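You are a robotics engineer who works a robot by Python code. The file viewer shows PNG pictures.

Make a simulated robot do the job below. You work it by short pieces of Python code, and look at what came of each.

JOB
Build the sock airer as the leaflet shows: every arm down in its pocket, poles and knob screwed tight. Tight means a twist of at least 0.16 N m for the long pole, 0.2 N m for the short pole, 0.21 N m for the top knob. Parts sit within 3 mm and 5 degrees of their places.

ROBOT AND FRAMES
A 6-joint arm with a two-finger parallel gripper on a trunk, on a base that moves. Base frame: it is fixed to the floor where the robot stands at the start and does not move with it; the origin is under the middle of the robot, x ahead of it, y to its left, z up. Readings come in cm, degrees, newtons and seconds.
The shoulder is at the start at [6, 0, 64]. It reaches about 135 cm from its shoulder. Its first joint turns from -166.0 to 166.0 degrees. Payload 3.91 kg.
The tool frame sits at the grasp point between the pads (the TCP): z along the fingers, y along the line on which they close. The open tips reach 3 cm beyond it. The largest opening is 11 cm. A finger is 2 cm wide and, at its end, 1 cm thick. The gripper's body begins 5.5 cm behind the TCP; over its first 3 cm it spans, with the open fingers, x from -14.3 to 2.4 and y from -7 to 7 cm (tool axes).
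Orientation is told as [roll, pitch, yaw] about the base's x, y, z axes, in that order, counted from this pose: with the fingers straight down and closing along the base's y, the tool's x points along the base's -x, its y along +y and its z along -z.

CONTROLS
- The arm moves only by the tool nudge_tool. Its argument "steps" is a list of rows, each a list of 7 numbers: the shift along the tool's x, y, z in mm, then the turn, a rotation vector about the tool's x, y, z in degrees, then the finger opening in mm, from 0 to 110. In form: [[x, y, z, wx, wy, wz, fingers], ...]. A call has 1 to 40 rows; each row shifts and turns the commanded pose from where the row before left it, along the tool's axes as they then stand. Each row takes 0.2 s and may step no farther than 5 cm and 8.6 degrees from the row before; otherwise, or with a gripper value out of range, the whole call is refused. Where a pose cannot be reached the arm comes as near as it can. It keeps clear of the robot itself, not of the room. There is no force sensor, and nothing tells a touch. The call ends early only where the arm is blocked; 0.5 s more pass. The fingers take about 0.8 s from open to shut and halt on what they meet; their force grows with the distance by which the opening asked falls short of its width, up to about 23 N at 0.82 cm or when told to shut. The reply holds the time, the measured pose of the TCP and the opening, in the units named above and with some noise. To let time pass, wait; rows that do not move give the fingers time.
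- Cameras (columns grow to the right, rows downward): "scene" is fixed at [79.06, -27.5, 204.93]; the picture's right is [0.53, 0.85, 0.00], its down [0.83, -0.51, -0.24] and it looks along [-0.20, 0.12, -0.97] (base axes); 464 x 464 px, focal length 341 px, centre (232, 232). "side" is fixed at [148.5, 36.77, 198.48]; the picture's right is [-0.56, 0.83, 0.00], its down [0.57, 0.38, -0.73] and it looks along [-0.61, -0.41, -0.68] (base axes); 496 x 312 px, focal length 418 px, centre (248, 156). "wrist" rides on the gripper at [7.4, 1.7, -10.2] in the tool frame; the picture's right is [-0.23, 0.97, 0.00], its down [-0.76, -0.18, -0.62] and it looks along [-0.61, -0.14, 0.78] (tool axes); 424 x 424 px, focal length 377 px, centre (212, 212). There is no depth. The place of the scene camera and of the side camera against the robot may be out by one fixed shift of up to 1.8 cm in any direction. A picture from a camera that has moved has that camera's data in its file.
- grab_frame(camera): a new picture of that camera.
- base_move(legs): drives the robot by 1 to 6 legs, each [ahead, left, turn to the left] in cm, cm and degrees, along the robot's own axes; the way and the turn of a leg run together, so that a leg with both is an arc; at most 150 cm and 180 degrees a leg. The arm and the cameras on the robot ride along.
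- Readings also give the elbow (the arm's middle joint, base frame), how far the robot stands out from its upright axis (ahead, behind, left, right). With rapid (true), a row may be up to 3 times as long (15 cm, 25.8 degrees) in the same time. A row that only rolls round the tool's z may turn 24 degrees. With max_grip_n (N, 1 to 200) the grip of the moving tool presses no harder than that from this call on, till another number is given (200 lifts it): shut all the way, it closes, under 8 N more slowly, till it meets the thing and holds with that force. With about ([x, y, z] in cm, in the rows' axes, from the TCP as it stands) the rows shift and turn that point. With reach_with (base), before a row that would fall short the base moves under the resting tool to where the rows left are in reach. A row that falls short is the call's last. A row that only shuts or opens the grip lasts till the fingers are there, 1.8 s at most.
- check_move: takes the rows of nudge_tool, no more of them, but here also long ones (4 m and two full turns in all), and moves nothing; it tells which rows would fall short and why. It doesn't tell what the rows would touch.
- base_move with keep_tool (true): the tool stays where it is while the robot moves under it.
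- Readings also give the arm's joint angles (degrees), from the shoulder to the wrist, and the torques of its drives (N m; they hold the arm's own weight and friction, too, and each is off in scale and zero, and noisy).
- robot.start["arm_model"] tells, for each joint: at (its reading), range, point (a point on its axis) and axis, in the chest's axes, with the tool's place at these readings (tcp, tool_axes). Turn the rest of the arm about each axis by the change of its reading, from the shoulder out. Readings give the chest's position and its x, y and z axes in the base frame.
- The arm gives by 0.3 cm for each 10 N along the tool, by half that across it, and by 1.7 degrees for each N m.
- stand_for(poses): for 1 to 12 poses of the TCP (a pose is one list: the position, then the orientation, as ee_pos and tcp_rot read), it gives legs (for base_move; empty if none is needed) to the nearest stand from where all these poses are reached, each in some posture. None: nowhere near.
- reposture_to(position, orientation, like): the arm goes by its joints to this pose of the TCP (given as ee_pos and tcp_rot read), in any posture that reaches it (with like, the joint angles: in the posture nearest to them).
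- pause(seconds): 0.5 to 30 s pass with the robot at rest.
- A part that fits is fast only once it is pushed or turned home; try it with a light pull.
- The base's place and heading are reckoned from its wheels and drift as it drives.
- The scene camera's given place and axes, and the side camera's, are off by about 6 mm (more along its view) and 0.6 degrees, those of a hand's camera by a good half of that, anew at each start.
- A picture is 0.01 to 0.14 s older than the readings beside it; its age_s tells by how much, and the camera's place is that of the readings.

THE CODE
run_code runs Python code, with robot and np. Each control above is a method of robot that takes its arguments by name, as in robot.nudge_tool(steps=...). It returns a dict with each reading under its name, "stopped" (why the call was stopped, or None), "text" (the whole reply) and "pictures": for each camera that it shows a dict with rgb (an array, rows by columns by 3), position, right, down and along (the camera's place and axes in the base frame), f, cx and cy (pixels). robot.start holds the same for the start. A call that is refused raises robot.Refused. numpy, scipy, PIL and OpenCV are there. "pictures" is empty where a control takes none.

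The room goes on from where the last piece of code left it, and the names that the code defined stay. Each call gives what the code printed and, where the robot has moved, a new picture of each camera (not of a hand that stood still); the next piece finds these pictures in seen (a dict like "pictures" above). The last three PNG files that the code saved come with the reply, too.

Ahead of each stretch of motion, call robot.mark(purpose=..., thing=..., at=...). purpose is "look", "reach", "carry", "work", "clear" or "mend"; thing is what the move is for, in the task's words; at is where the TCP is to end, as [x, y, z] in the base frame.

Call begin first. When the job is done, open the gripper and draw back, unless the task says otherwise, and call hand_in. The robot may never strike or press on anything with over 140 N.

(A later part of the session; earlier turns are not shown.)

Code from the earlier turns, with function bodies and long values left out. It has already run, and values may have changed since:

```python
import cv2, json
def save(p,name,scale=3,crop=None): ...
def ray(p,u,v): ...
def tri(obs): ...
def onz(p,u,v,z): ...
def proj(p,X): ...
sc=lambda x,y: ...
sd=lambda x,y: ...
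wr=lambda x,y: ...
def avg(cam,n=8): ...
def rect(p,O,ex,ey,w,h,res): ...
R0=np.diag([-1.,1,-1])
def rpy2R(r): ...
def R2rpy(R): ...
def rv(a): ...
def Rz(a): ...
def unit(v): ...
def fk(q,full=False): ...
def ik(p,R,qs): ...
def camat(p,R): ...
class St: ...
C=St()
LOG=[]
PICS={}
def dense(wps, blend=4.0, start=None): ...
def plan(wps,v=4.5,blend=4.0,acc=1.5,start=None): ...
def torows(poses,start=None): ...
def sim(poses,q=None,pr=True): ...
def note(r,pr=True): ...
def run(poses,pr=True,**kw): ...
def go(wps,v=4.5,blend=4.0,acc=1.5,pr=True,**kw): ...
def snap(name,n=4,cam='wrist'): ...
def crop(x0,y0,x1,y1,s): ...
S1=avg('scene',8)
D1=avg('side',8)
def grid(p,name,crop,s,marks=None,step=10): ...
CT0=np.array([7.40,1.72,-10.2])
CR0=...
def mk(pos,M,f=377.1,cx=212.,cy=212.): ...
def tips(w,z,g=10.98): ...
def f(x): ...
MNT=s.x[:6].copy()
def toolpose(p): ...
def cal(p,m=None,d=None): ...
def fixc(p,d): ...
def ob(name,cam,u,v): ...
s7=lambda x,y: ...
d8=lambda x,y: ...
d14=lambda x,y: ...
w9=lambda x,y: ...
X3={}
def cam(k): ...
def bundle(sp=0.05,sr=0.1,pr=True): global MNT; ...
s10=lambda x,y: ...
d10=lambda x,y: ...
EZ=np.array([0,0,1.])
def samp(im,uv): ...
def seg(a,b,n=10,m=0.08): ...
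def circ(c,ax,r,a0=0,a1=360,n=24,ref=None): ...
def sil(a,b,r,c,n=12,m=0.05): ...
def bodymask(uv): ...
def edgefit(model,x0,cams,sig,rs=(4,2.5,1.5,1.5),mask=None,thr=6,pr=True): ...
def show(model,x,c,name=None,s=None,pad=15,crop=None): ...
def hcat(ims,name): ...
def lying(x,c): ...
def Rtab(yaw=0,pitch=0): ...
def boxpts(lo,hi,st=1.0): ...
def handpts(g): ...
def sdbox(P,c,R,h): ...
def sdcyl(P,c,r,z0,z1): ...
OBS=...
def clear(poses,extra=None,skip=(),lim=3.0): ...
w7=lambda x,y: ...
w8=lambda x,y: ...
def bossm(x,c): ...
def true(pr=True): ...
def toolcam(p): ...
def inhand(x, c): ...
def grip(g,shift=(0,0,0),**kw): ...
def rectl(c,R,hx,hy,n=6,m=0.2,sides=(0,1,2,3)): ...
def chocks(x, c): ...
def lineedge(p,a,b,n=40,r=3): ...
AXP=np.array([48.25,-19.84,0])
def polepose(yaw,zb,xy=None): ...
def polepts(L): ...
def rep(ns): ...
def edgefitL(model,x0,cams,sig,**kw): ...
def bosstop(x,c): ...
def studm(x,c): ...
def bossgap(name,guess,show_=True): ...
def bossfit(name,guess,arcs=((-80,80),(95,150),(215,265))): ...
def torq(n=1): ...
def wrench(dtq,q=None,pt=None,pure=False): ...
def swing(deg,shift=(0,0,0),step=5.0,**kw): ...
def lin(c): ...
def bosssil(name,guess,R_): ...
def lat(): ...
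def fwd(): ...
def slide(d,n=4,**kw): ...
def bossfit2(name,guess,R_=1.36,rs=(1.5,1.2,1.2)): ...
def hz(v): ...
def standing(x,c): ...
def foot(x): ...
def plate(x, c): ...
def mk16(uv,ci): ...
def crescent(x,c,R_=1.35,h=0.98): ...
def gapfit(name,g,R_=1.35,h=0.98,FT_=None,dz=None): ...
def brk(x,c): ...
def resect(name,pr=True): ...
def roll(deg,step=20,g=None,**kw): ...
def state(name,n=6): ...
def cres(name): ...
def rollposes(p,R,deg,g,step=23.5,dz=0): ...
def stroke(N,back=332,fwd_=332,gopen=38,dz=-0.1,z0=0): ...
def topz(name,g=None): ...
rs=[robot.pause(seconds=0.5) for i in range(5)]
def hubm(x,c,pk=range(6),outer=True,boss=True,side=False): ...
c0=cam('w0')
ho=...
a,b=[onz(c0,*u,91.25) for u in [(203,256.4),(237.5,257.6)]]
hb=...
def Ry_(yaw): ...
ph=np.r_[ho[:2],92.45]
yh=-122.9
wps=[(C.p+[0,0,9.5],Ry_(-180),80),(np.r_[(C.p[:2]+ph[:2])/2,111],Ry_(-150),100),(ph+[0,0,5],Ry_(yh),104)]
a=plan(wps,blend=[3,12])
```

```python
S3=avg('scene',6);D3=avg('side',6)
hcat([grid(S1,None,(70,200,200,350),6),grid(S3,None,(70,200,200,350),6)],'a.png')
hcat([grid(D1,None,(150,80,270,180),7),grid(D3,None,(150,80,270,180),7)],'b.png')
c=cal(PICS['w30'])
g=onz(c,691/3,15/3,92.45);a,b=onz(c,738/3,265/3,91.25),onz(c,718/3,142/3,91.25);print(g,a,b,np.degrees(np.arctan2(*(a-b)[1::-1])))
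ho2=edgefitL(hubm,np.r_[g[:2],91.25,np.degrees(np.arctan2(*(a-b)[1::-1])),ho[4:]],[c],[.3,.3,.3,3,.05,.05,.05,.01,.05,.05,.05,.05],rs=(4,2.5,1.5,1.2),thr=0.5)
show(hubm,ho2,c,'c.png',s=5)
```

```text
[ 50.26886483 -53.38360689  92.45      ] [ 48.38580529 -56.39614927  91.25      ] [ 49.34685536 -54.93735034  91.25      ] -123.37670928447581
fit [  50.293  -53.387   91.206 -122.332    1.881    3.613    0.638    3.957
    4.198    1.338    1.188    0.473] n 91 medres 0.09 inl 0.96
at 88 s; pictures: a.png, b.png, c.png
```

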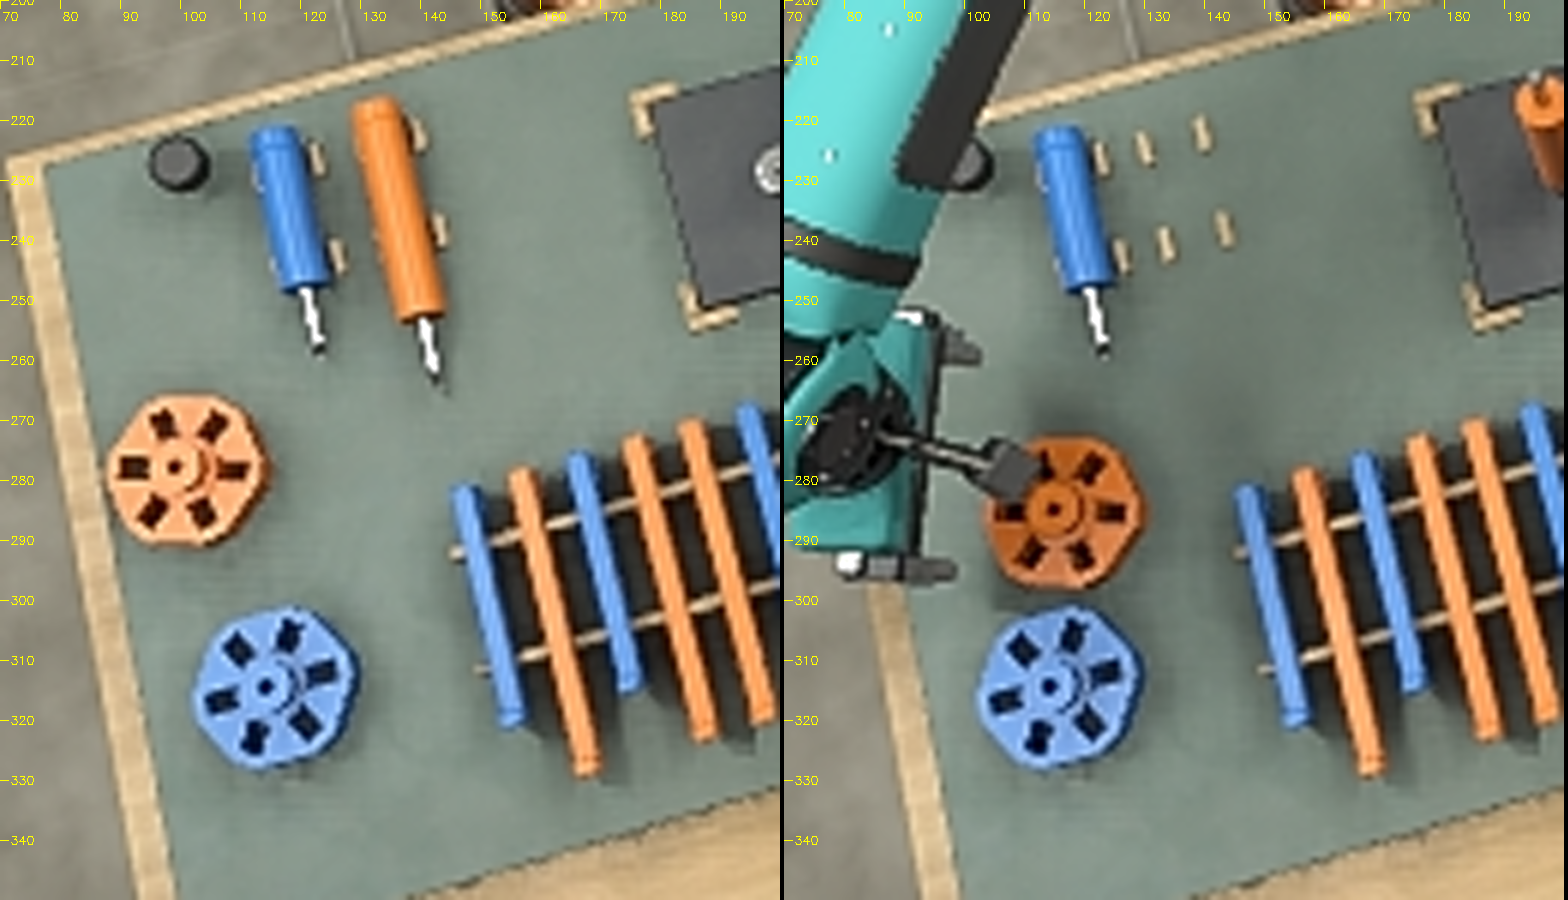

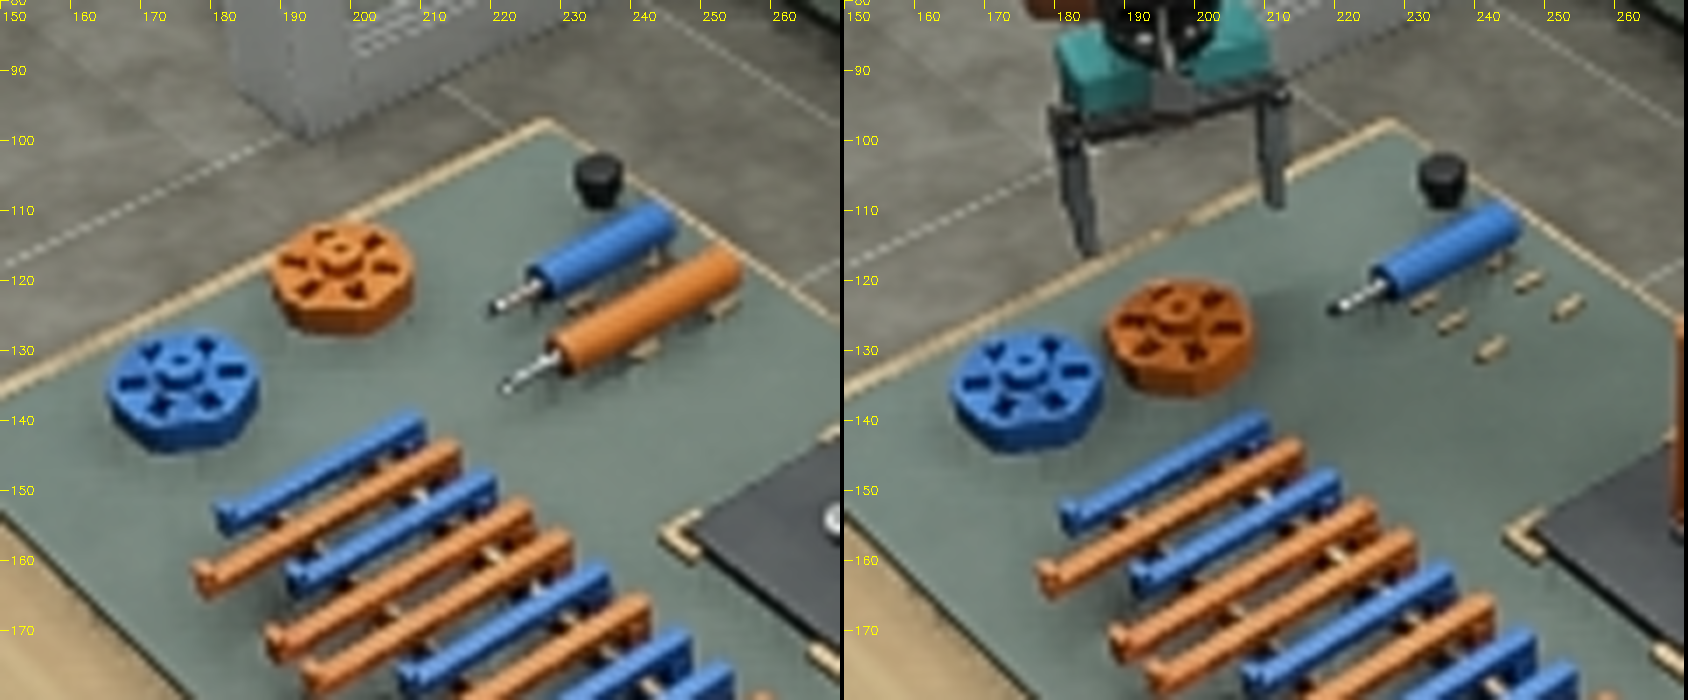

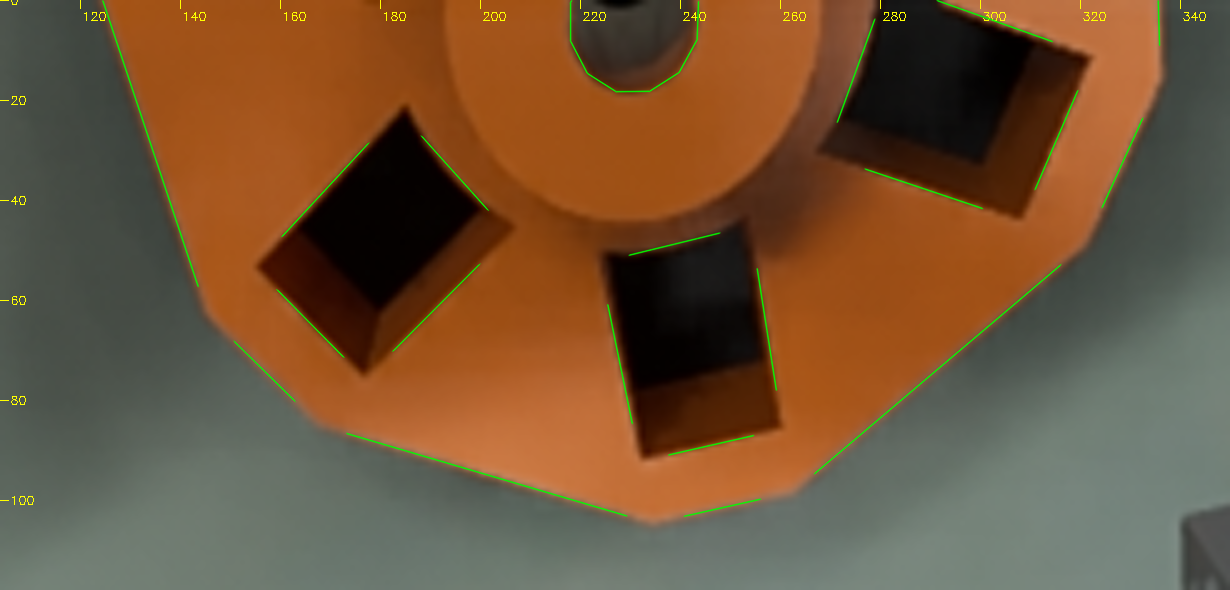

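```python
HUB=np.array([1.882,3.612,0.638,3.957,4.198,1.338,1.19,0.47])
ph=np.r_[ho2[:2],92.45];yh=ho2[3]+60
OBS['ohub']=lambda P:np.minimum(sdcyl(P,ph,4.0,89,91.25),sdcyl(P,ph,1.35,89,92.5))
a=plan([(ph+[0,0,4.6],Ry_(yh-25),104),(ph+[0,0,3.2],Ry_(yh),102)],blend=4);sim(a);clear(a);clear([(ph,Ry_(yh),100)])
robot.mark(purpose='reach',thing='orange hub',at=ph.round(1).tolist())
run(a);true();snap('w31',6);c=cal(PICS['w31'])
def hubfit(c,x0,sz=.3,rs=(4,2.5,1.5,1.2),mask=None,pr=True,**kw):
    m=lambda x,c:hubm(np.r_[x,HUB],c,**kw)
    return edgefitL(m,x0,[c],[.5,.5,sz,3],rs=rs,thr=0.5,mask=mask,pr=pr),m
h,m=hubfit(c,ho2[:4]);show(m,h,c,'a.png',s=4);print('hub in tool',c['R'].T@(h[:3]-c['t']))
```

```text
sim 10 ok True min [50.3  9.6  0.  89.1 -0.  79.5 12. ] max [54.3 10.   0.  90.5 -0.  81.3 66. ] end [50.3 10.   0.  90.5 -0.  79.5 12. ] maxstep 7.599999999999998
clear {('fing', 'bhub'): 0.93, ('fing', 'ohub'): 1.79}
clear {('fing', 'table'): 0.45, ('fing', 'ohub'): 1.01, ('fing', 'bhub'): 2.07}
t 90.7 stop None pos [50.41, -53.31, 95.81] err [0.12 0.08 0.16] [-0.01  0.22  0.53] gap 10.22 q [50.2, 9.5, 0.0, 90.7, -0.2, 79.8, 11.7] tq [0.28, -35.92, -0.85, -18.9, -0.06, -0.07, 0.0]
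true [ 50.28 -53.41  95.64] true-cmd [-0.01 -0.02 -0.01] [0.06 0.3  0.39]
fit [  50.325  -53.384   91.219 -122.617] n 123 medres 0.58 inl 0.51
hub in tool [-0.0135687   0.07079411  4.42309009]
at 91 s; pictures: scene, wrist, side, a.png
```

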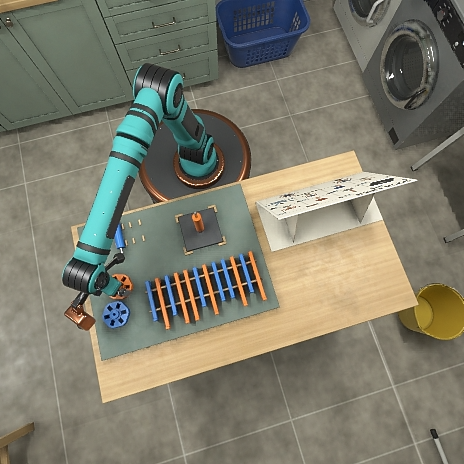

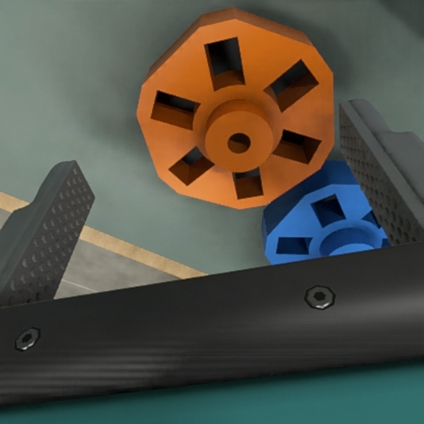

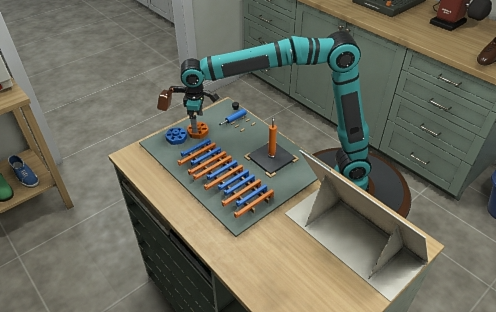

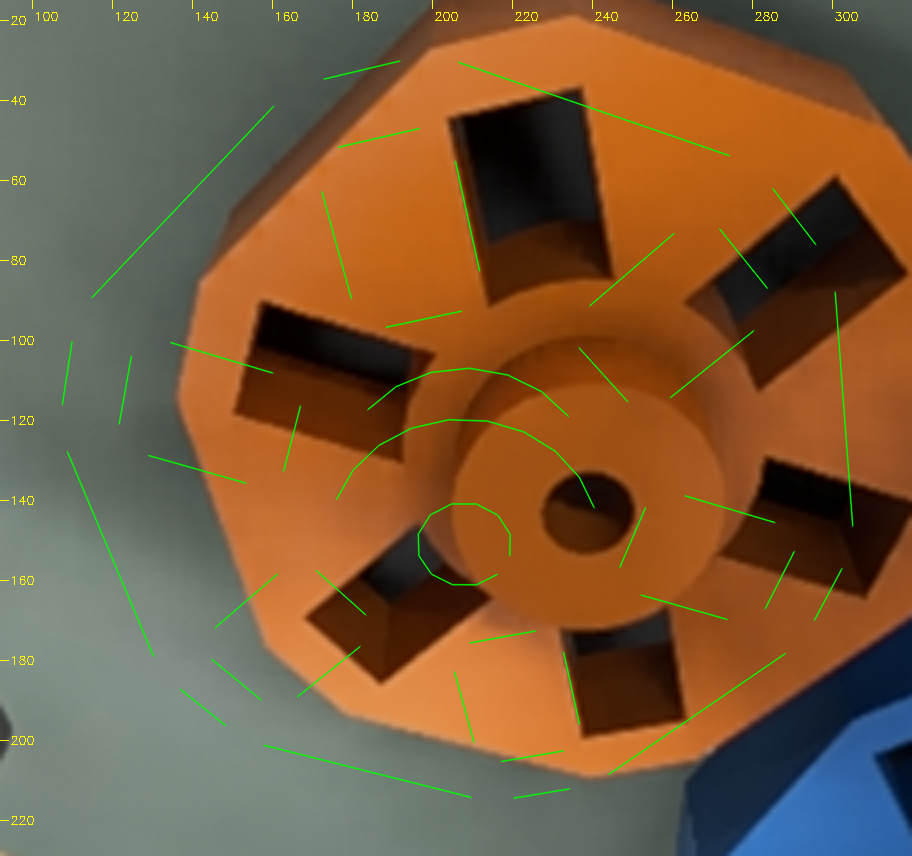

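```python
g=onz(c,239,143,92.42);h1,m=hubfit(c,np.r_[g[:2],91.22,ho2[3]])
r=robot.pause(seconds=1.5);note(r);true();snap('w32',6);c=cal(PICS['w32'])
h2,m=hubfit(c,h1);show(m,h2,c,'a.png',s=4);print('hub in tool',c['R'].T@(h2[:3]-c['t']))
```

```text
fit [  51.442  -52.803   91.056 -122.711] n 197 medres 0.09 inl 0.96
t 92.2 stop None pos [50.41, -53.31, 95.81] err [0.12 0.08 0.16] [-0.01  0.22  0.53] gap 10.22 q [50.2, 9.5, 0.0, 90.7, -0.2, 79.8, 11.7] tq [0.13, -35.55, -0.99, -19.21, 0.05, -0.13, 0.05]
true [ 50.28 -53.41  95.63] true-cmd [-0.01 -0.02 -0.02] [0.06 0.3  0.35]
fit [  51.465  -52.804   91.039 -122.675] n 198 medres 0.09 inl 0.96
hub in tool [-0.03356751  1.34652263  4.58837001]
at 92 s; pictures: scene, wrist, side, a.png
```

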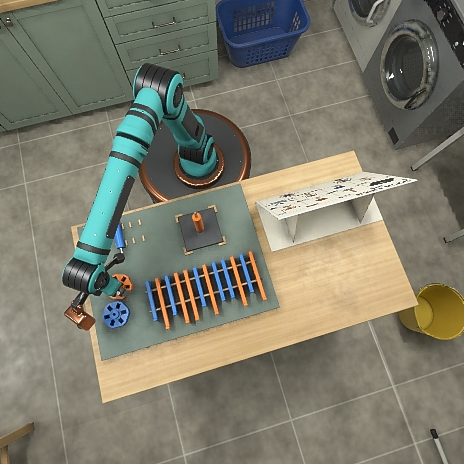

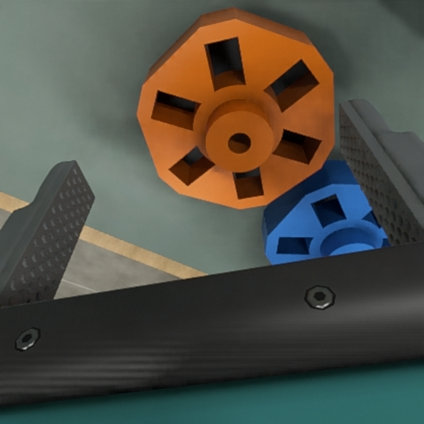

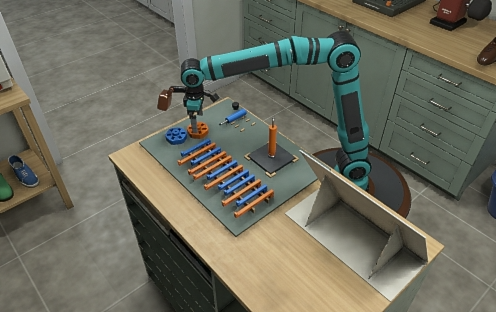

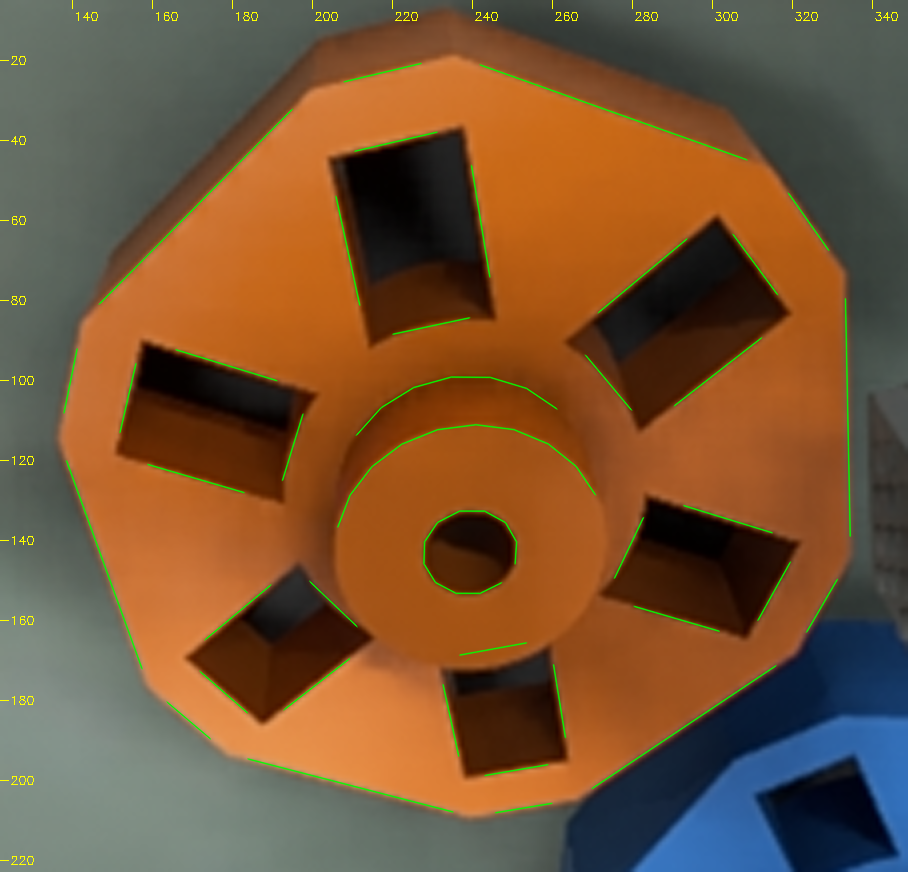

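```python
d=c['R']@(c['R'].T@(h2[:3]-c['t'])-[0,0,1.25]);Rn=Ry_(h2[3]+60-0.3)
robot.mark(purpose='reach',thing='orange hub',at=(C.p+d).round(1).tolist())
go([(C.p+hz(d)+[0,0,-0.8],Rn,102),(C.p+d,Rn,98)],v=1.6,acc=0.7,blend=0.6)
true();snap('w33',4);c=cal(PICS['w33']);h3,m=hubfit(c,h2);o=c['R'].T@(h3[:3]-c['t']);print('hub in tool',o)
if abs(o[1])<0.4:
    grip(0);true();snap('w34',8);c=cal(PICS['w34']);h3,m=hubfit(c,h3);print('hub in tool',c['R'].T@(h3[:3]-c['t']),'yaw',h3[3]-R2rpy(c['R'])[2])
show(m,h3,c,'a.png',s=3)
```

```text
t 93.8 stop None pos [51.61, -52.55, 92.48] err [0.13 0.23 0.17] [-0.22 -0.    0.47] gap 9.83 q [49.2, 10.0, 0.0, 93.6, 0.0, 76.1, 13.3] tq [0.49, -35.88, -1.36, -19.06, 0.03, -0.12, 0.06]
true [ 51.46 -52.62  92.5 ] true-cmd [-0.02  0.16  0.2 ] [-0.07 -0.14  0.41]
fit [  51.529  -52.697   91.248 -122.666] n 199 medres 0.1 inl 0.94
hub in tool [-0.0960907   0.02802868  1.2560001 ]
t 95.0 stop None pos [51.63, -52.54, 92.46] err [0.15 0.24 0.15] [-0.22 -0.    0.47] gap 7.84 q [49.2, 10.0, 0.0, 93.6, 0.0, 76.1, 13.4] tq [-0.19, -34.83, -1.35, -18.4, -0.09, -0.02, -0.04]
true [ 51.48 -52.61  92.49] true-cmd [-0.    0.17  0.19] [-0.06 -0.14  0.41]
fit [  51.482  -52.667   91.246 -122.655] n 200 medres 0.1 inl 0.95
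hub in tool [-0.05000302 -0.02369048  1.24633516] yaw -60.09096467226791
at 95 s; pictures: scene, wrist, side, a.png
```

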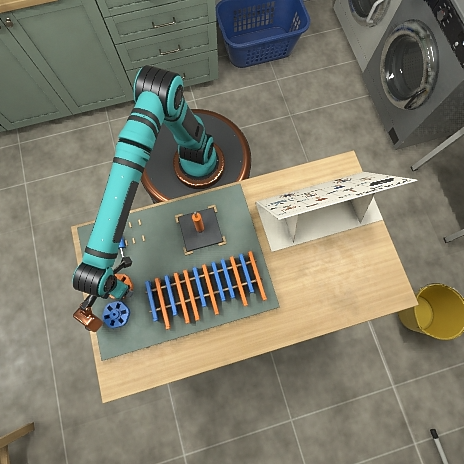

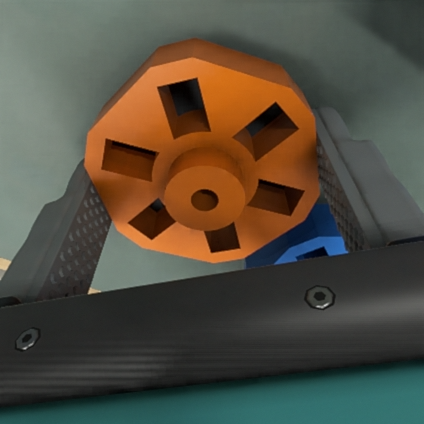

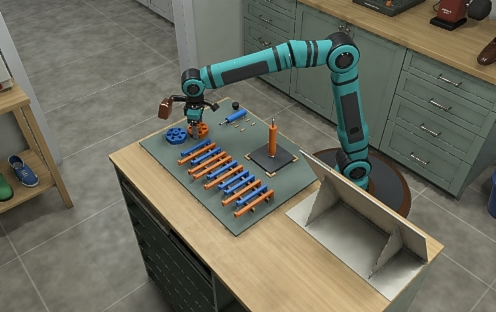

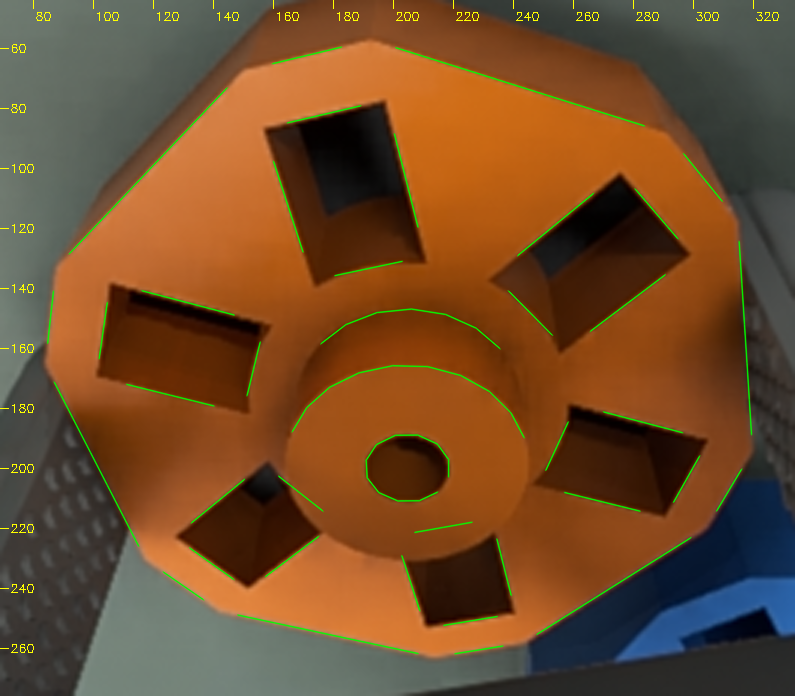

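```python
HH=np.array([-0.05,-0.02,1.25])
def fingmask(gap):
    h=gap/2;tc=mk(CT0+MNT[:3],CR0@rv(MNT[3:6]));M=np.zeros((424,424),np.uint8)
    for sg in(1,-1):
        for lo,hi in(([-1.05,h-0.05,0.3],[1.05,h+1.05,3.05]),([-1.1,h-0.05,-5.5],[1.1,h+1.65,0.6])):
            P=boxpts(lo,hi,9)*[1,sg,1];cv2.fillConvexPoly(M,cv2.convexHull(proj(tc,P).round().astype(np.int32)),1)
    return M
def polymask(M,pts3,c=None):
    c=c or mk(CT0+MNT[:3],CR0@rv(MNT[3:6]));M=M.copy();cv2.fillConvexPoly(M,cv2.convexHull(proj(c,pts3).round().astype(np.int32)),1);return M
def mfun(M,d=5):
    M=cv2.dilate(M,np.ones((2*d+1,2*d+1),np.uint8))
    return lambda uv,ci: M[np.clip(uv[:,1].astype(int),0,423),np.clip(uv[:,0].astype(int),0,423)]==0
polecyl=np.r_[circ([0,0,-4.3],EZ,0.5),circ([0,0,-0.1],EZ,1.4),circ([0,0,13],EZ,1.4)]
def platem(x,c): return rectl([x[0],x[1],90.42],Rz(x[2]),x[3],x[3],14,0.17)
def resect2(name,M,pr=True):
    c=cal(PICS[name]);d=edgefitL(brk,[0,0,0,7.34],[c],[.15,.15,.15,.001],rs=(3,2,1.5),thr=8,pr=pr,mask=mfun(M))
    c2=dict(c);c2['position']=c['position']-d[:3];c2['t']=c['t']-d[:3];return c2
for k,gp_ in(('w21',2.6),('w22',2.6),('w28',2.6),('w29',6.0)):
    M=polymask(fingmask(gp_),polecyl);c=resect2(k,M)
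    xpl=edgefitL(platem,[48.2,-19.82,-15.5,6.4],[c],[.3,.3,2,.3],rs=(4,2,1.5),mask=mfun(M),thr=1)
    x=edgefitL(standing,[0,0,-0.1,0,0,12.94],[toolcam(PICS[k])],[.3,.3,.3,.5,.5,.01],rs=(4,2,1.5),thr=0.5,pr=False)
    print(k,'top',(c['t']+c['R']@x[:3]).round(2),'foot',(c['t']+c['R']@foot(x)).round(2))
show(platem,xpl,c,'a.png',s=3,crop=(0,0,424,300))
```

```text
fit [ 0.05   0.13  -0.196  7.34 ] n 24 medres 0.13 inl 0.96
fit [ 48.08  -19.81  -15.494   6.308] n 24 medres 0.16 inl 0.96
w21 top [ 48.13 -19.79 104.98] foot [ 48.24 -19.96  92.03]
fit [0.086 0.021 0.091 7.34 ] n 15 medres 0.08 inl 1.0
fit [ 48.24  -19.925 -15.409   6.334] n 23 medres 0.11 inl 1.0
w22 top [ 48.25 -19.88 104.81] foot [ 48.1  -19.84  91.86]
fit [-0.074  0.173 -0.14   7.34 ] n 15 medres 0.09 inl 1.0
fit [ 48.198 -19.827 -15.792   6.28 ] n 25 medres 0.09 inl 0.96
w28 top [ 48.22 -19.81 104.47] foot [ 48.27 -19.86  91.53]
fit [ 0.134  0.157 -0.064  7.34 ] n 4 medres 0.08 inl 1.0
fit [ 48.008 -19.783 -15.781   6.265] n 26 medres 0.08 inl 1.0
w29 top [ 48.18 -19.83 104.47] foot [ 48.19 -19.85  91.53]
at 95 s; pictures: a.png
```

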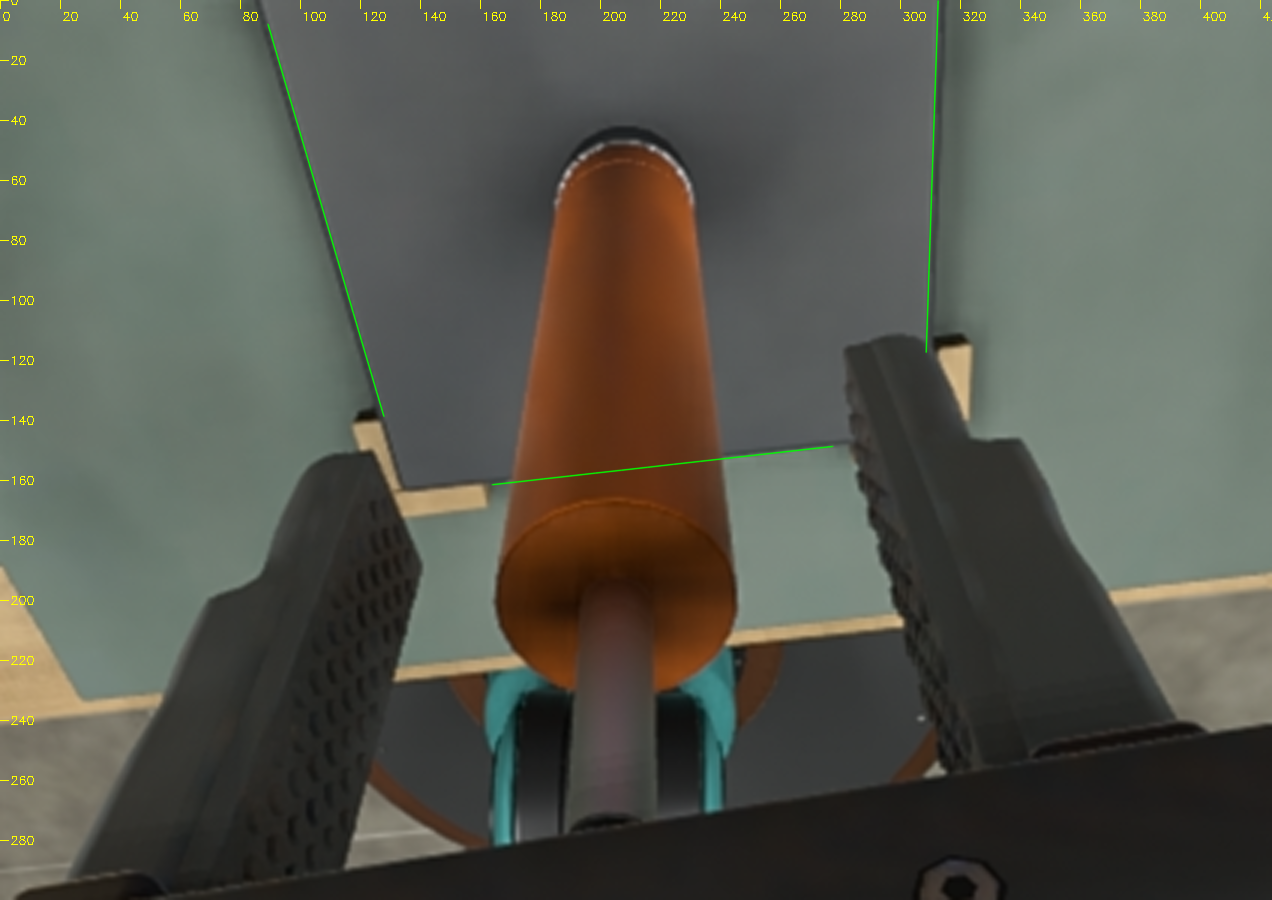

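```python
AXP=np.array([48.21,-19.83,0]);ZT=104.47;PY=-15.8
hubpts=np.r_[circ(HH,EZ,4.25),circ(HH+[0,0,2.2],EZ,4.25)]
Mh=polymask(fingmask(7.9),hubpts);mf=mfun(Mh)
def camfrom(t,R): 
    c=mk(t+R@(CT0+MNT[:3]),R@CR0@rv(MNT[3:6]));c['t']=t;c['R']=R;return c
for ty in(-90,-30,30):
    R=Ry_(PY+ty);c=camfrom(np.r_[AXP[:2],112.5],R);L_=[proj(c,l) for l in brk([0,0,0,7.34],c)]
    print(ty,[int((mf(l,0)&bodymask(l)).sum()) for l in L_],[l[0].round().tolist() for l in L_[::2]])
```

```text
-90 [0, 0, 0, 0, 0, 5, 0, 0] [[157.0, 132.0], [89.0, -52.0], [306.0, 98.0], [286.0, -114.0]]
-30 [6, 6, 0, 0, 0, 0, 6, 6] [[83.0, 32.0], [216.0, -142.0], [205.0, 145.0], [336.0, 31.0]]
30 [0, 0, 0, 0, 4, 0, 0, 0] [[131.0, -114.0], [334.0, -39.0], [107.0, 89.0], [264.0, 132.0]]
at 95 s; pictures: none, as the robot has not moved
```

```python
del OBS['ohub']
Rn=Ry_(PY-30);zst=ZT+4.15
pn=np.r_[AXP[:2],zst+0.55+3.45]-hz(Rn@HH)
a=plan([(C.p+[0,0,6],C.R,0),(np.r_[C.p[:2]*0.6+pn[:2]*0.4,113],Ry_(-53),0),(pn+[0,0,2.0],Rn,0),(pn,Rn,0)],v=4.2,acc=1.1,blend=[3,10,2]);sim(a);clear([(p,R,79) for p,R,g in a[1:]],hubpts)
robot.mark(purpose='carry',thing='orange hub',at=np.r_[pn[:2],ZT+3.45].round(1).tolist())
run(a);true();snap('w35',8)
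def hubinhand(name):
    tc=toolcam(PICS[name]);F=np.diag([-1.,1,-1])
    def m(x,c):
        Rt=rv([x[4],x[5],0]);return [(l@Rt.T)@F.T+x[:3] for l in hubm(np.r_[0,0,0,x[3],HUB],dict(position=F@(c['position']-x[:3])))]
    return edgefitL(m,np.r_[HH,0,0,0],[tc],[.3,.3,.3,2,1,1],rs=(3,2,1.5),thr=0.5)
x=hubinhand('w35');c=resect2('w35',Mh);hbm=c['t']+c['R']@(x[:3]+[0,0,2.2]);print('hub bottom',hbm.round(3),'off',(hbm-AXP).round(3))
show(brk,[0,0,0,7.34],c,'a.png',s=3,crop=(0,0,424,300))
```

```text
sim 15 ok True min [ 25.2 -11.5   0.   85.6  -0.   77.2  11.8] max [49.2 10.5  0.  95.7 -0.  97.7 20.6] end [ 25.2 -11.5   0.   95.7  -0.   95.8  20.6] maxstep 3.5
clear {('fing', 'bhub'): 2.01, ('held', 'table'): 2.95, ('held', 'bhub'): 0.09, ('held', 'pole'): 2.23}
t 98.6 stop None pos [47.99, -19.61, 112.63] err [-0.2   0.17  0.01] [ 0.   0.  -0.1] gap 7.84 q [25.0, -12.1, 0.0, 96.1, 0.1, 95.8, 20.8] tq [-0.26, -14.12, -0.83, -18.92, -0.03, -0.18, 0.12]
true [ 47.96 -19.56 112.52] true-cmd [-0.23  0.22 -0.1 ] [ 0.15  0.03 -0.06]
fit [-0.054 -0.025  1.25  -0.054  0.016  0.016] n 200 medres 0.1 inl 0.93
fit [ 0.088  0.063 -0.202  7.34 ] n 24 medres 0.12 inl 1.0
hub bottom [ 47.894 -19.673 109.273] off [ -0.316   0.157 109.273]
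at 99 s; pictures: scene, wrist, side, a.png
```

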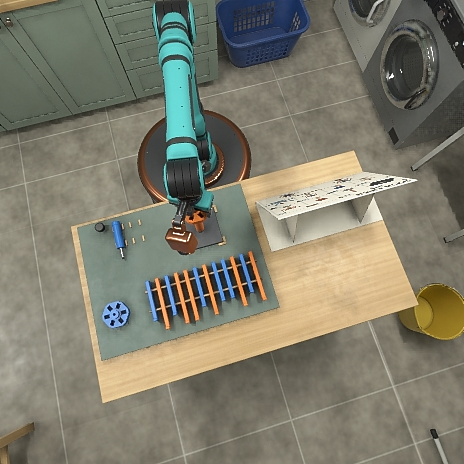

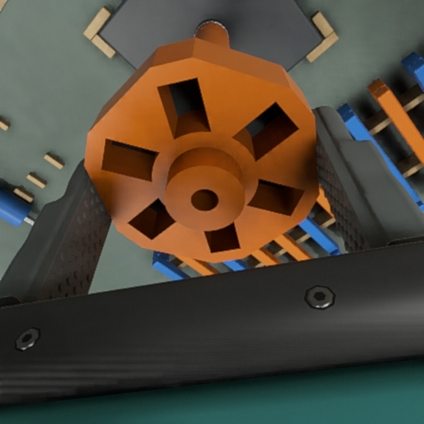

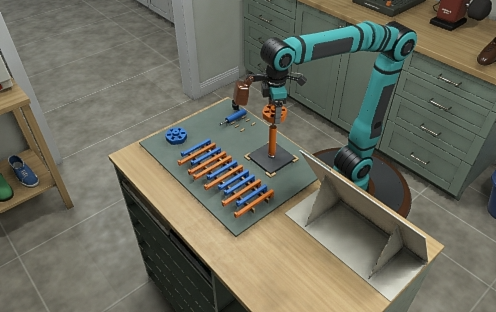

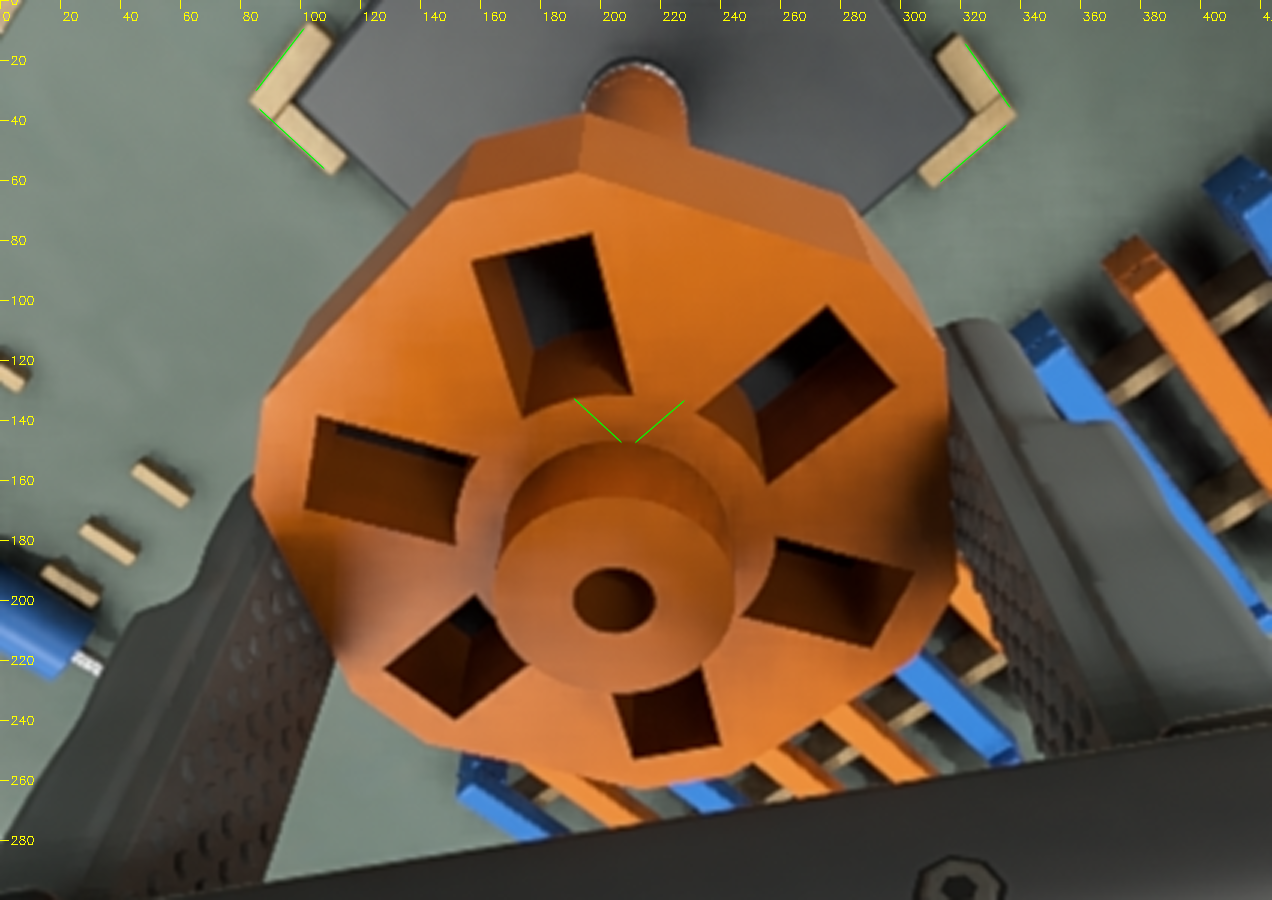

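```python
HH=x[:3].copy()
def huboff(name):
    true(False);snap(name,6);c=resect2(name,Mh,False);hbm=c['t']+c['R']@(HH+[0,0,2.2]);print('hub bottom off',(hbm-AXP).round(3),'tool rot',C.er.round(2));return hbm-AXP
slide([0.28,-0.14,-0.4],2)
o=huboff('w36')
```

```text
t 99.3 stop None pos [48.27, -19.77, 112.28] err [-0.2   0.15  0.06] [ 0.   0.  -0.1] gap 7.84 q [25.2, -11.8, 0.0, 96.3, 0.1, 95.4, 20.7] tq [0.39, -14.82, -1.08, -18.66, 0.01, -0.17, 0.1]
hub bottom off [-8.70000e-02 -4.00000e-03  1.08907e+02] tool rot [ 0.08 -0.12 -0.14]
at 99 s; pictures: scene, wrist, side
```

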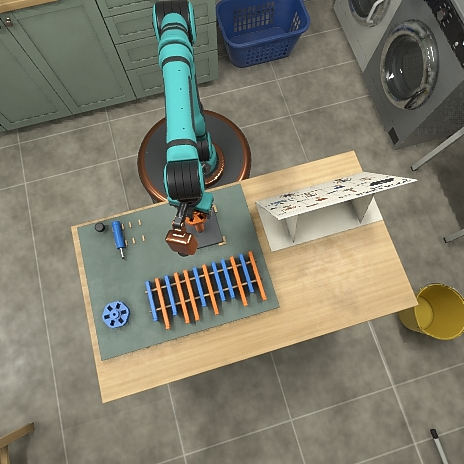

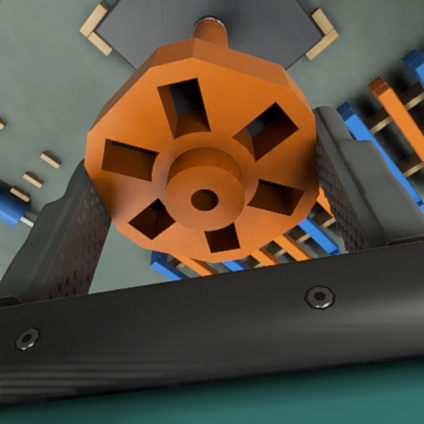

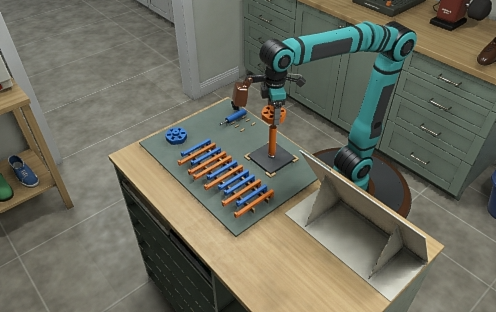

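```python
tq0=np.mean([LOG[-1][2]['joint torques'],LOG[-2][2]['joint torques']],0)
def force(pt=None): return wrench(np.array(C.r['joint torques'])-tq0,pt=C.p+C.R@([0,0,3] if pt is None else pt),pure=True)
run([(C.p+[0.06,0,-0.2],C.R,0),(C.p+[0.06,0,-0.45],C.R,0),(C.p+[0.06,0,-0.7],C.R,0)])
o=huboff('w37');print('F',force())
```

```text
t 100.2 stop None pos [48.34, -19.8, 111.67] err [-0.19  0.12  0.15] [-0.07  0.07 -0.1 ] gap 7.84 q [25.0, -11.8, 0.0, 96.8, 0.0, 94.8, 20.9] tq [-0.37, -13.87, -1.47, -19.42, 0.03, -0.38, 0.06]
hub bottom off [ 8.60000e-02 -4.30000e-02  1.08308e+02] tool rot [ 0.15  0.06 -0.22]
F [-0.96  0.19 -0.65]
at 100 s; pictures: scene, wrist, side
```

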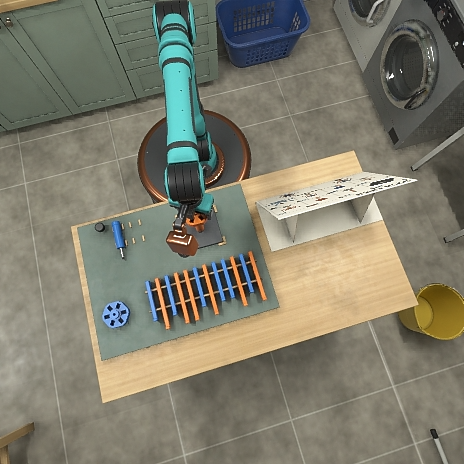

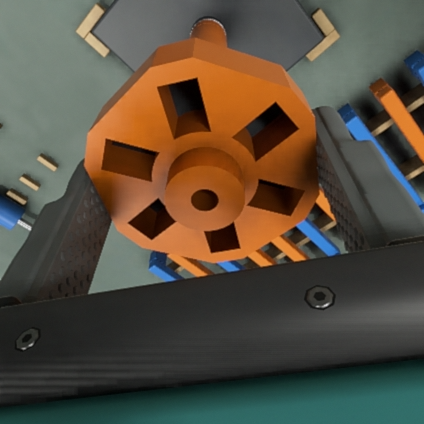

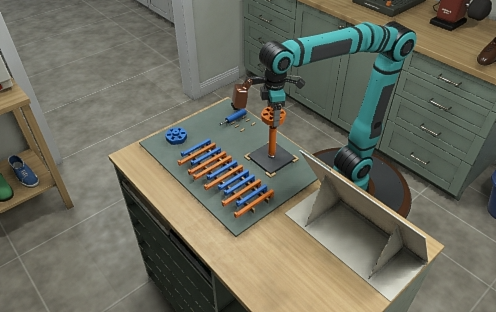

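```python
slide([-0.03,0.02,-0.7],3);F=force();print('F',F)
if F[2]<4:
    go([(C.p+[0,0,-3.15],C.R,0)],v=0.7,acc=0.35);print('F',force())
o=huboff('w38');x=hubinhand('w38')
```

```text
t 101.0 stop None pos [48.4, -19.75, 111.16] err [-0.1   0.15  0.34] [-0.07  0.07 -0.1 ] gap 7.84 q [25.0, -11.8, 0.0, 97.3, 0.0, 94.4, 20.9] tq [-0.63, -11.99, -1.52, -15.23, 0.07, -0.17, 0.13]
F [-0.16 -0.35  6.27]
hub bottom off [ 8.00000e-02 -2.80000e-02  1.07842e+02] tool rot [ 0.1   0.08 -0.02]
fit [-0.054 -0.026  1.251 -0.048  0.005  0.012] n 198 medres 0.1 inl 0.94
at 101 s; pictures: scene, wrist, side
```

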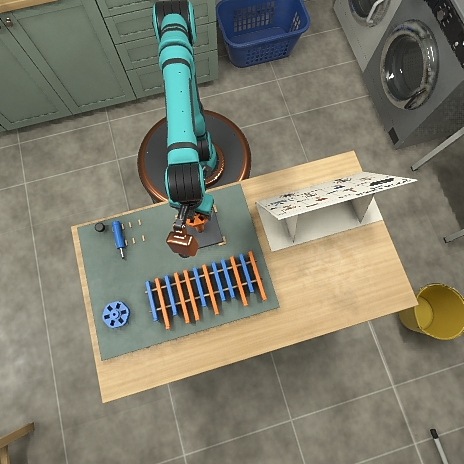

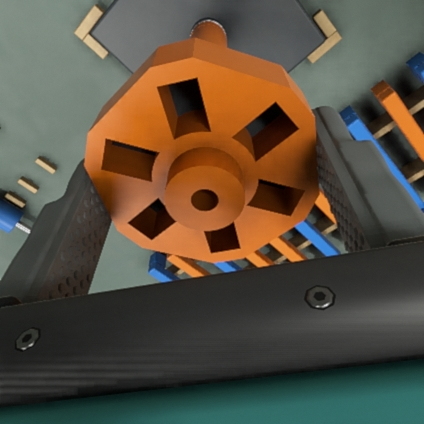

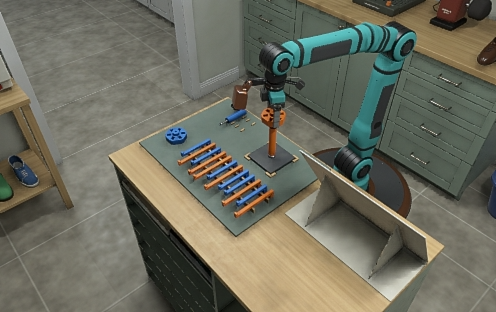

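```python
d_=Rz(-15.15)@[1,0,0];top=np.array([32.535,-38.012,90.4])+d_*12.93
ms=[]
for k,cr in(('w0',(295,155,330,195)),('w1',(20,70,60,120))):
    c=cam(k);ms.append(grid(c,None,cr,16,[proj(c,circ(top+d_*L_,d_,0.3,-90,90,12,[0,0,1])) for L_ in(3.0,3.5,4.0)]+[(proj(c,circ(top,d_,1.336,-90,90,12,[0,0,1])),(255,0,0))]))
tc=toolcam(PICS['w38'])
ms.append(grid(tc,None,(140,25,230,75),8,[proj(tc,seg(HH+[4.198,-0.65,h_],HH+[4.198,0.65,h_],3,0)) for h_ in(0,1.8,2.0,2.2)]))
hcat(ms,'a.png')
D4=avg('side',10);grid(D4,'b.png',(250,85,300,165),14)
```

```text
at 101 s; pictures: a.png, b.png
```

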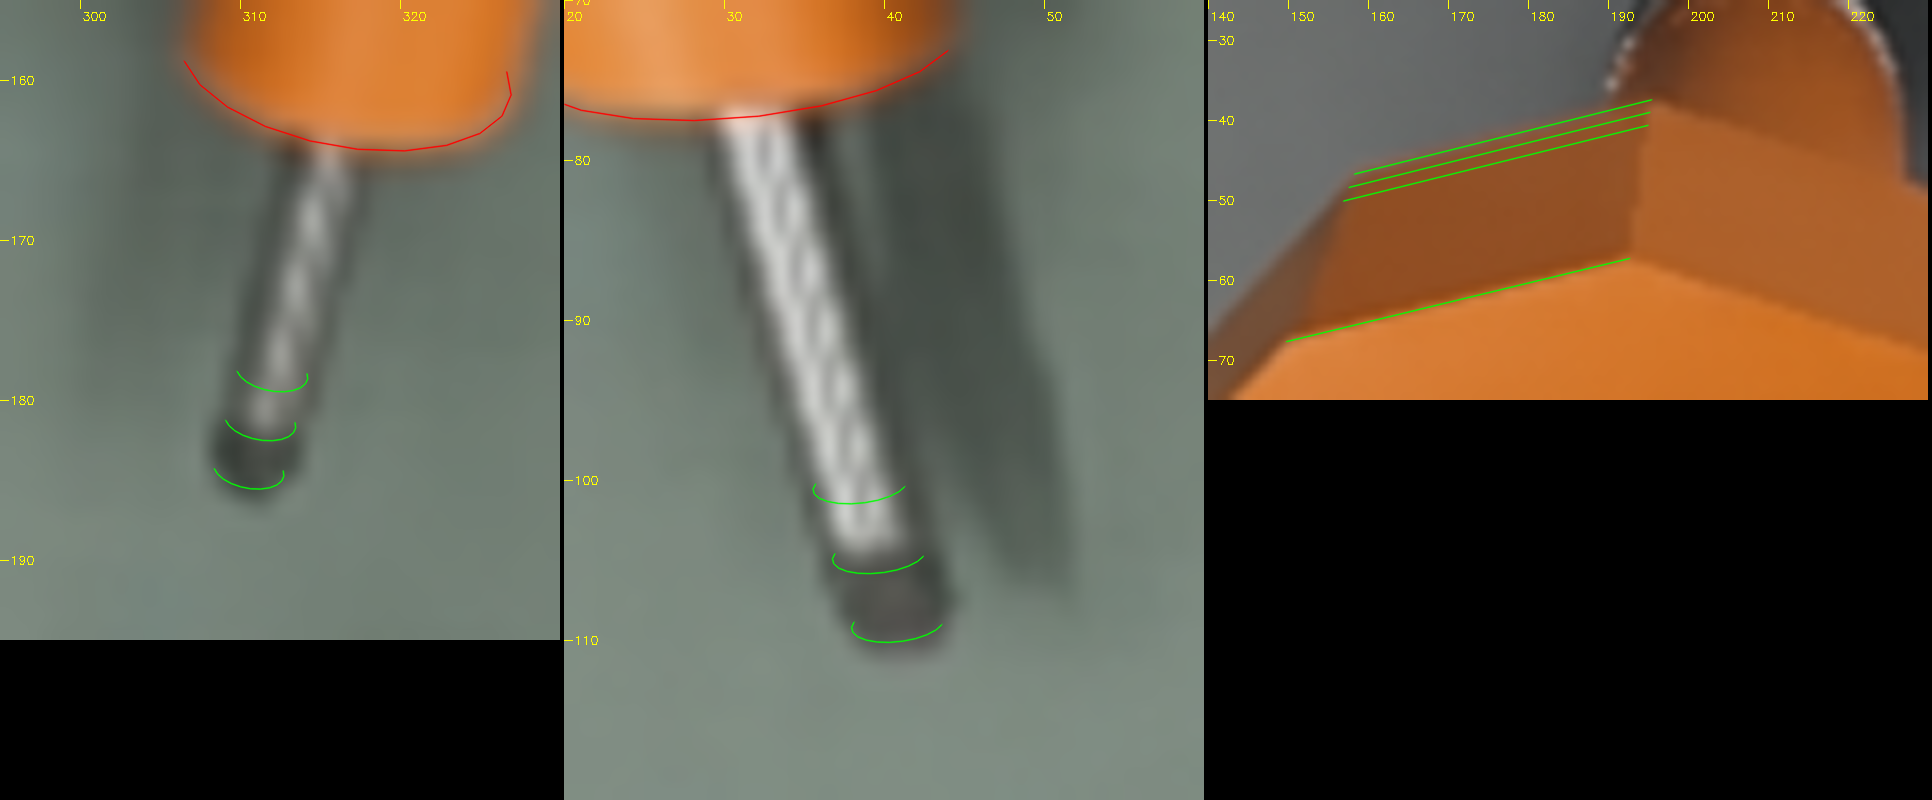

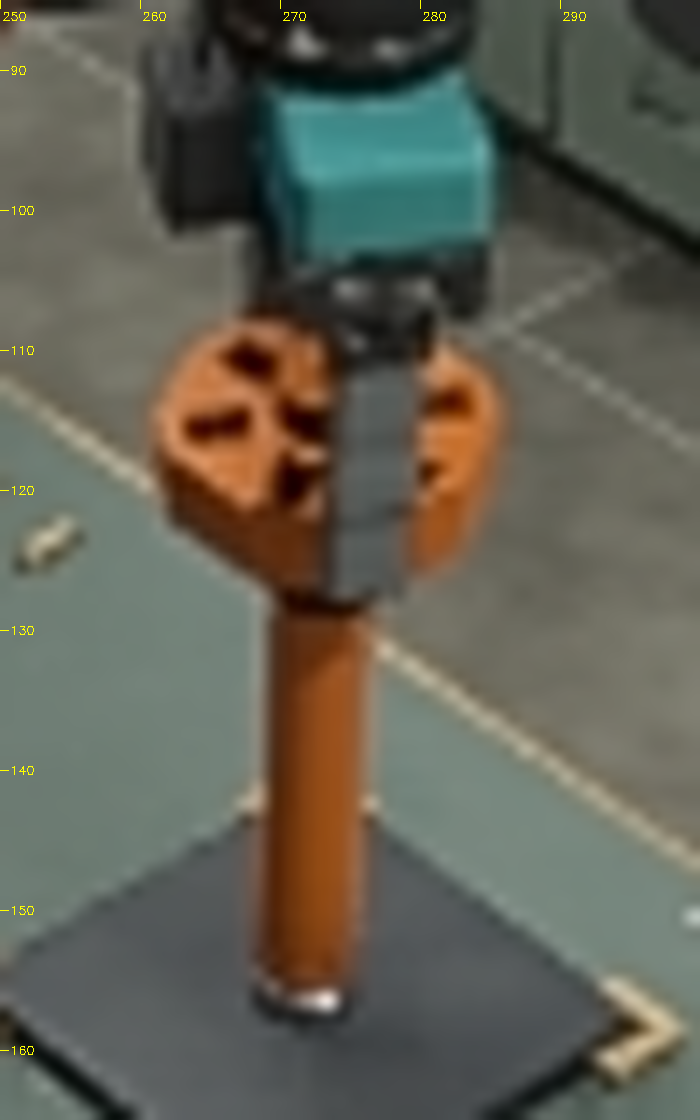

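```python
p=C.p.copy()
run([(p+[-0.03,0.01,0.25],C.R,0),(p+[-0.09,0.03,0.25],C.R,0),(p+[-0.09,0.03,0.1],C.R,0),(p+[-0.09,0.03,-0.1],C.R,0)]);F=force();print('F',F)
o=huboff('w39')
```

```text
t 102.1 stop None pos [48.29, -19.8, 110.94] err [-0.12  0.07  0.22] [ 0.   0.  -0.1] gap 7.84 q [25.1, -12.0, 0.0, 97.8, 0.1, 94.0, 20.8] tq [1.15, -13.49, -0.87, -18.85, -0.01, -0.13, 0.04]
F [0.08 0.14 0.32]
hub bottom off [-1.70000e-02 -2.90000e-02  1.07573e+02] tool rot [ 0.11 -0.05 -0.09]
at 102 s; pictures: scene, wrist, side
```

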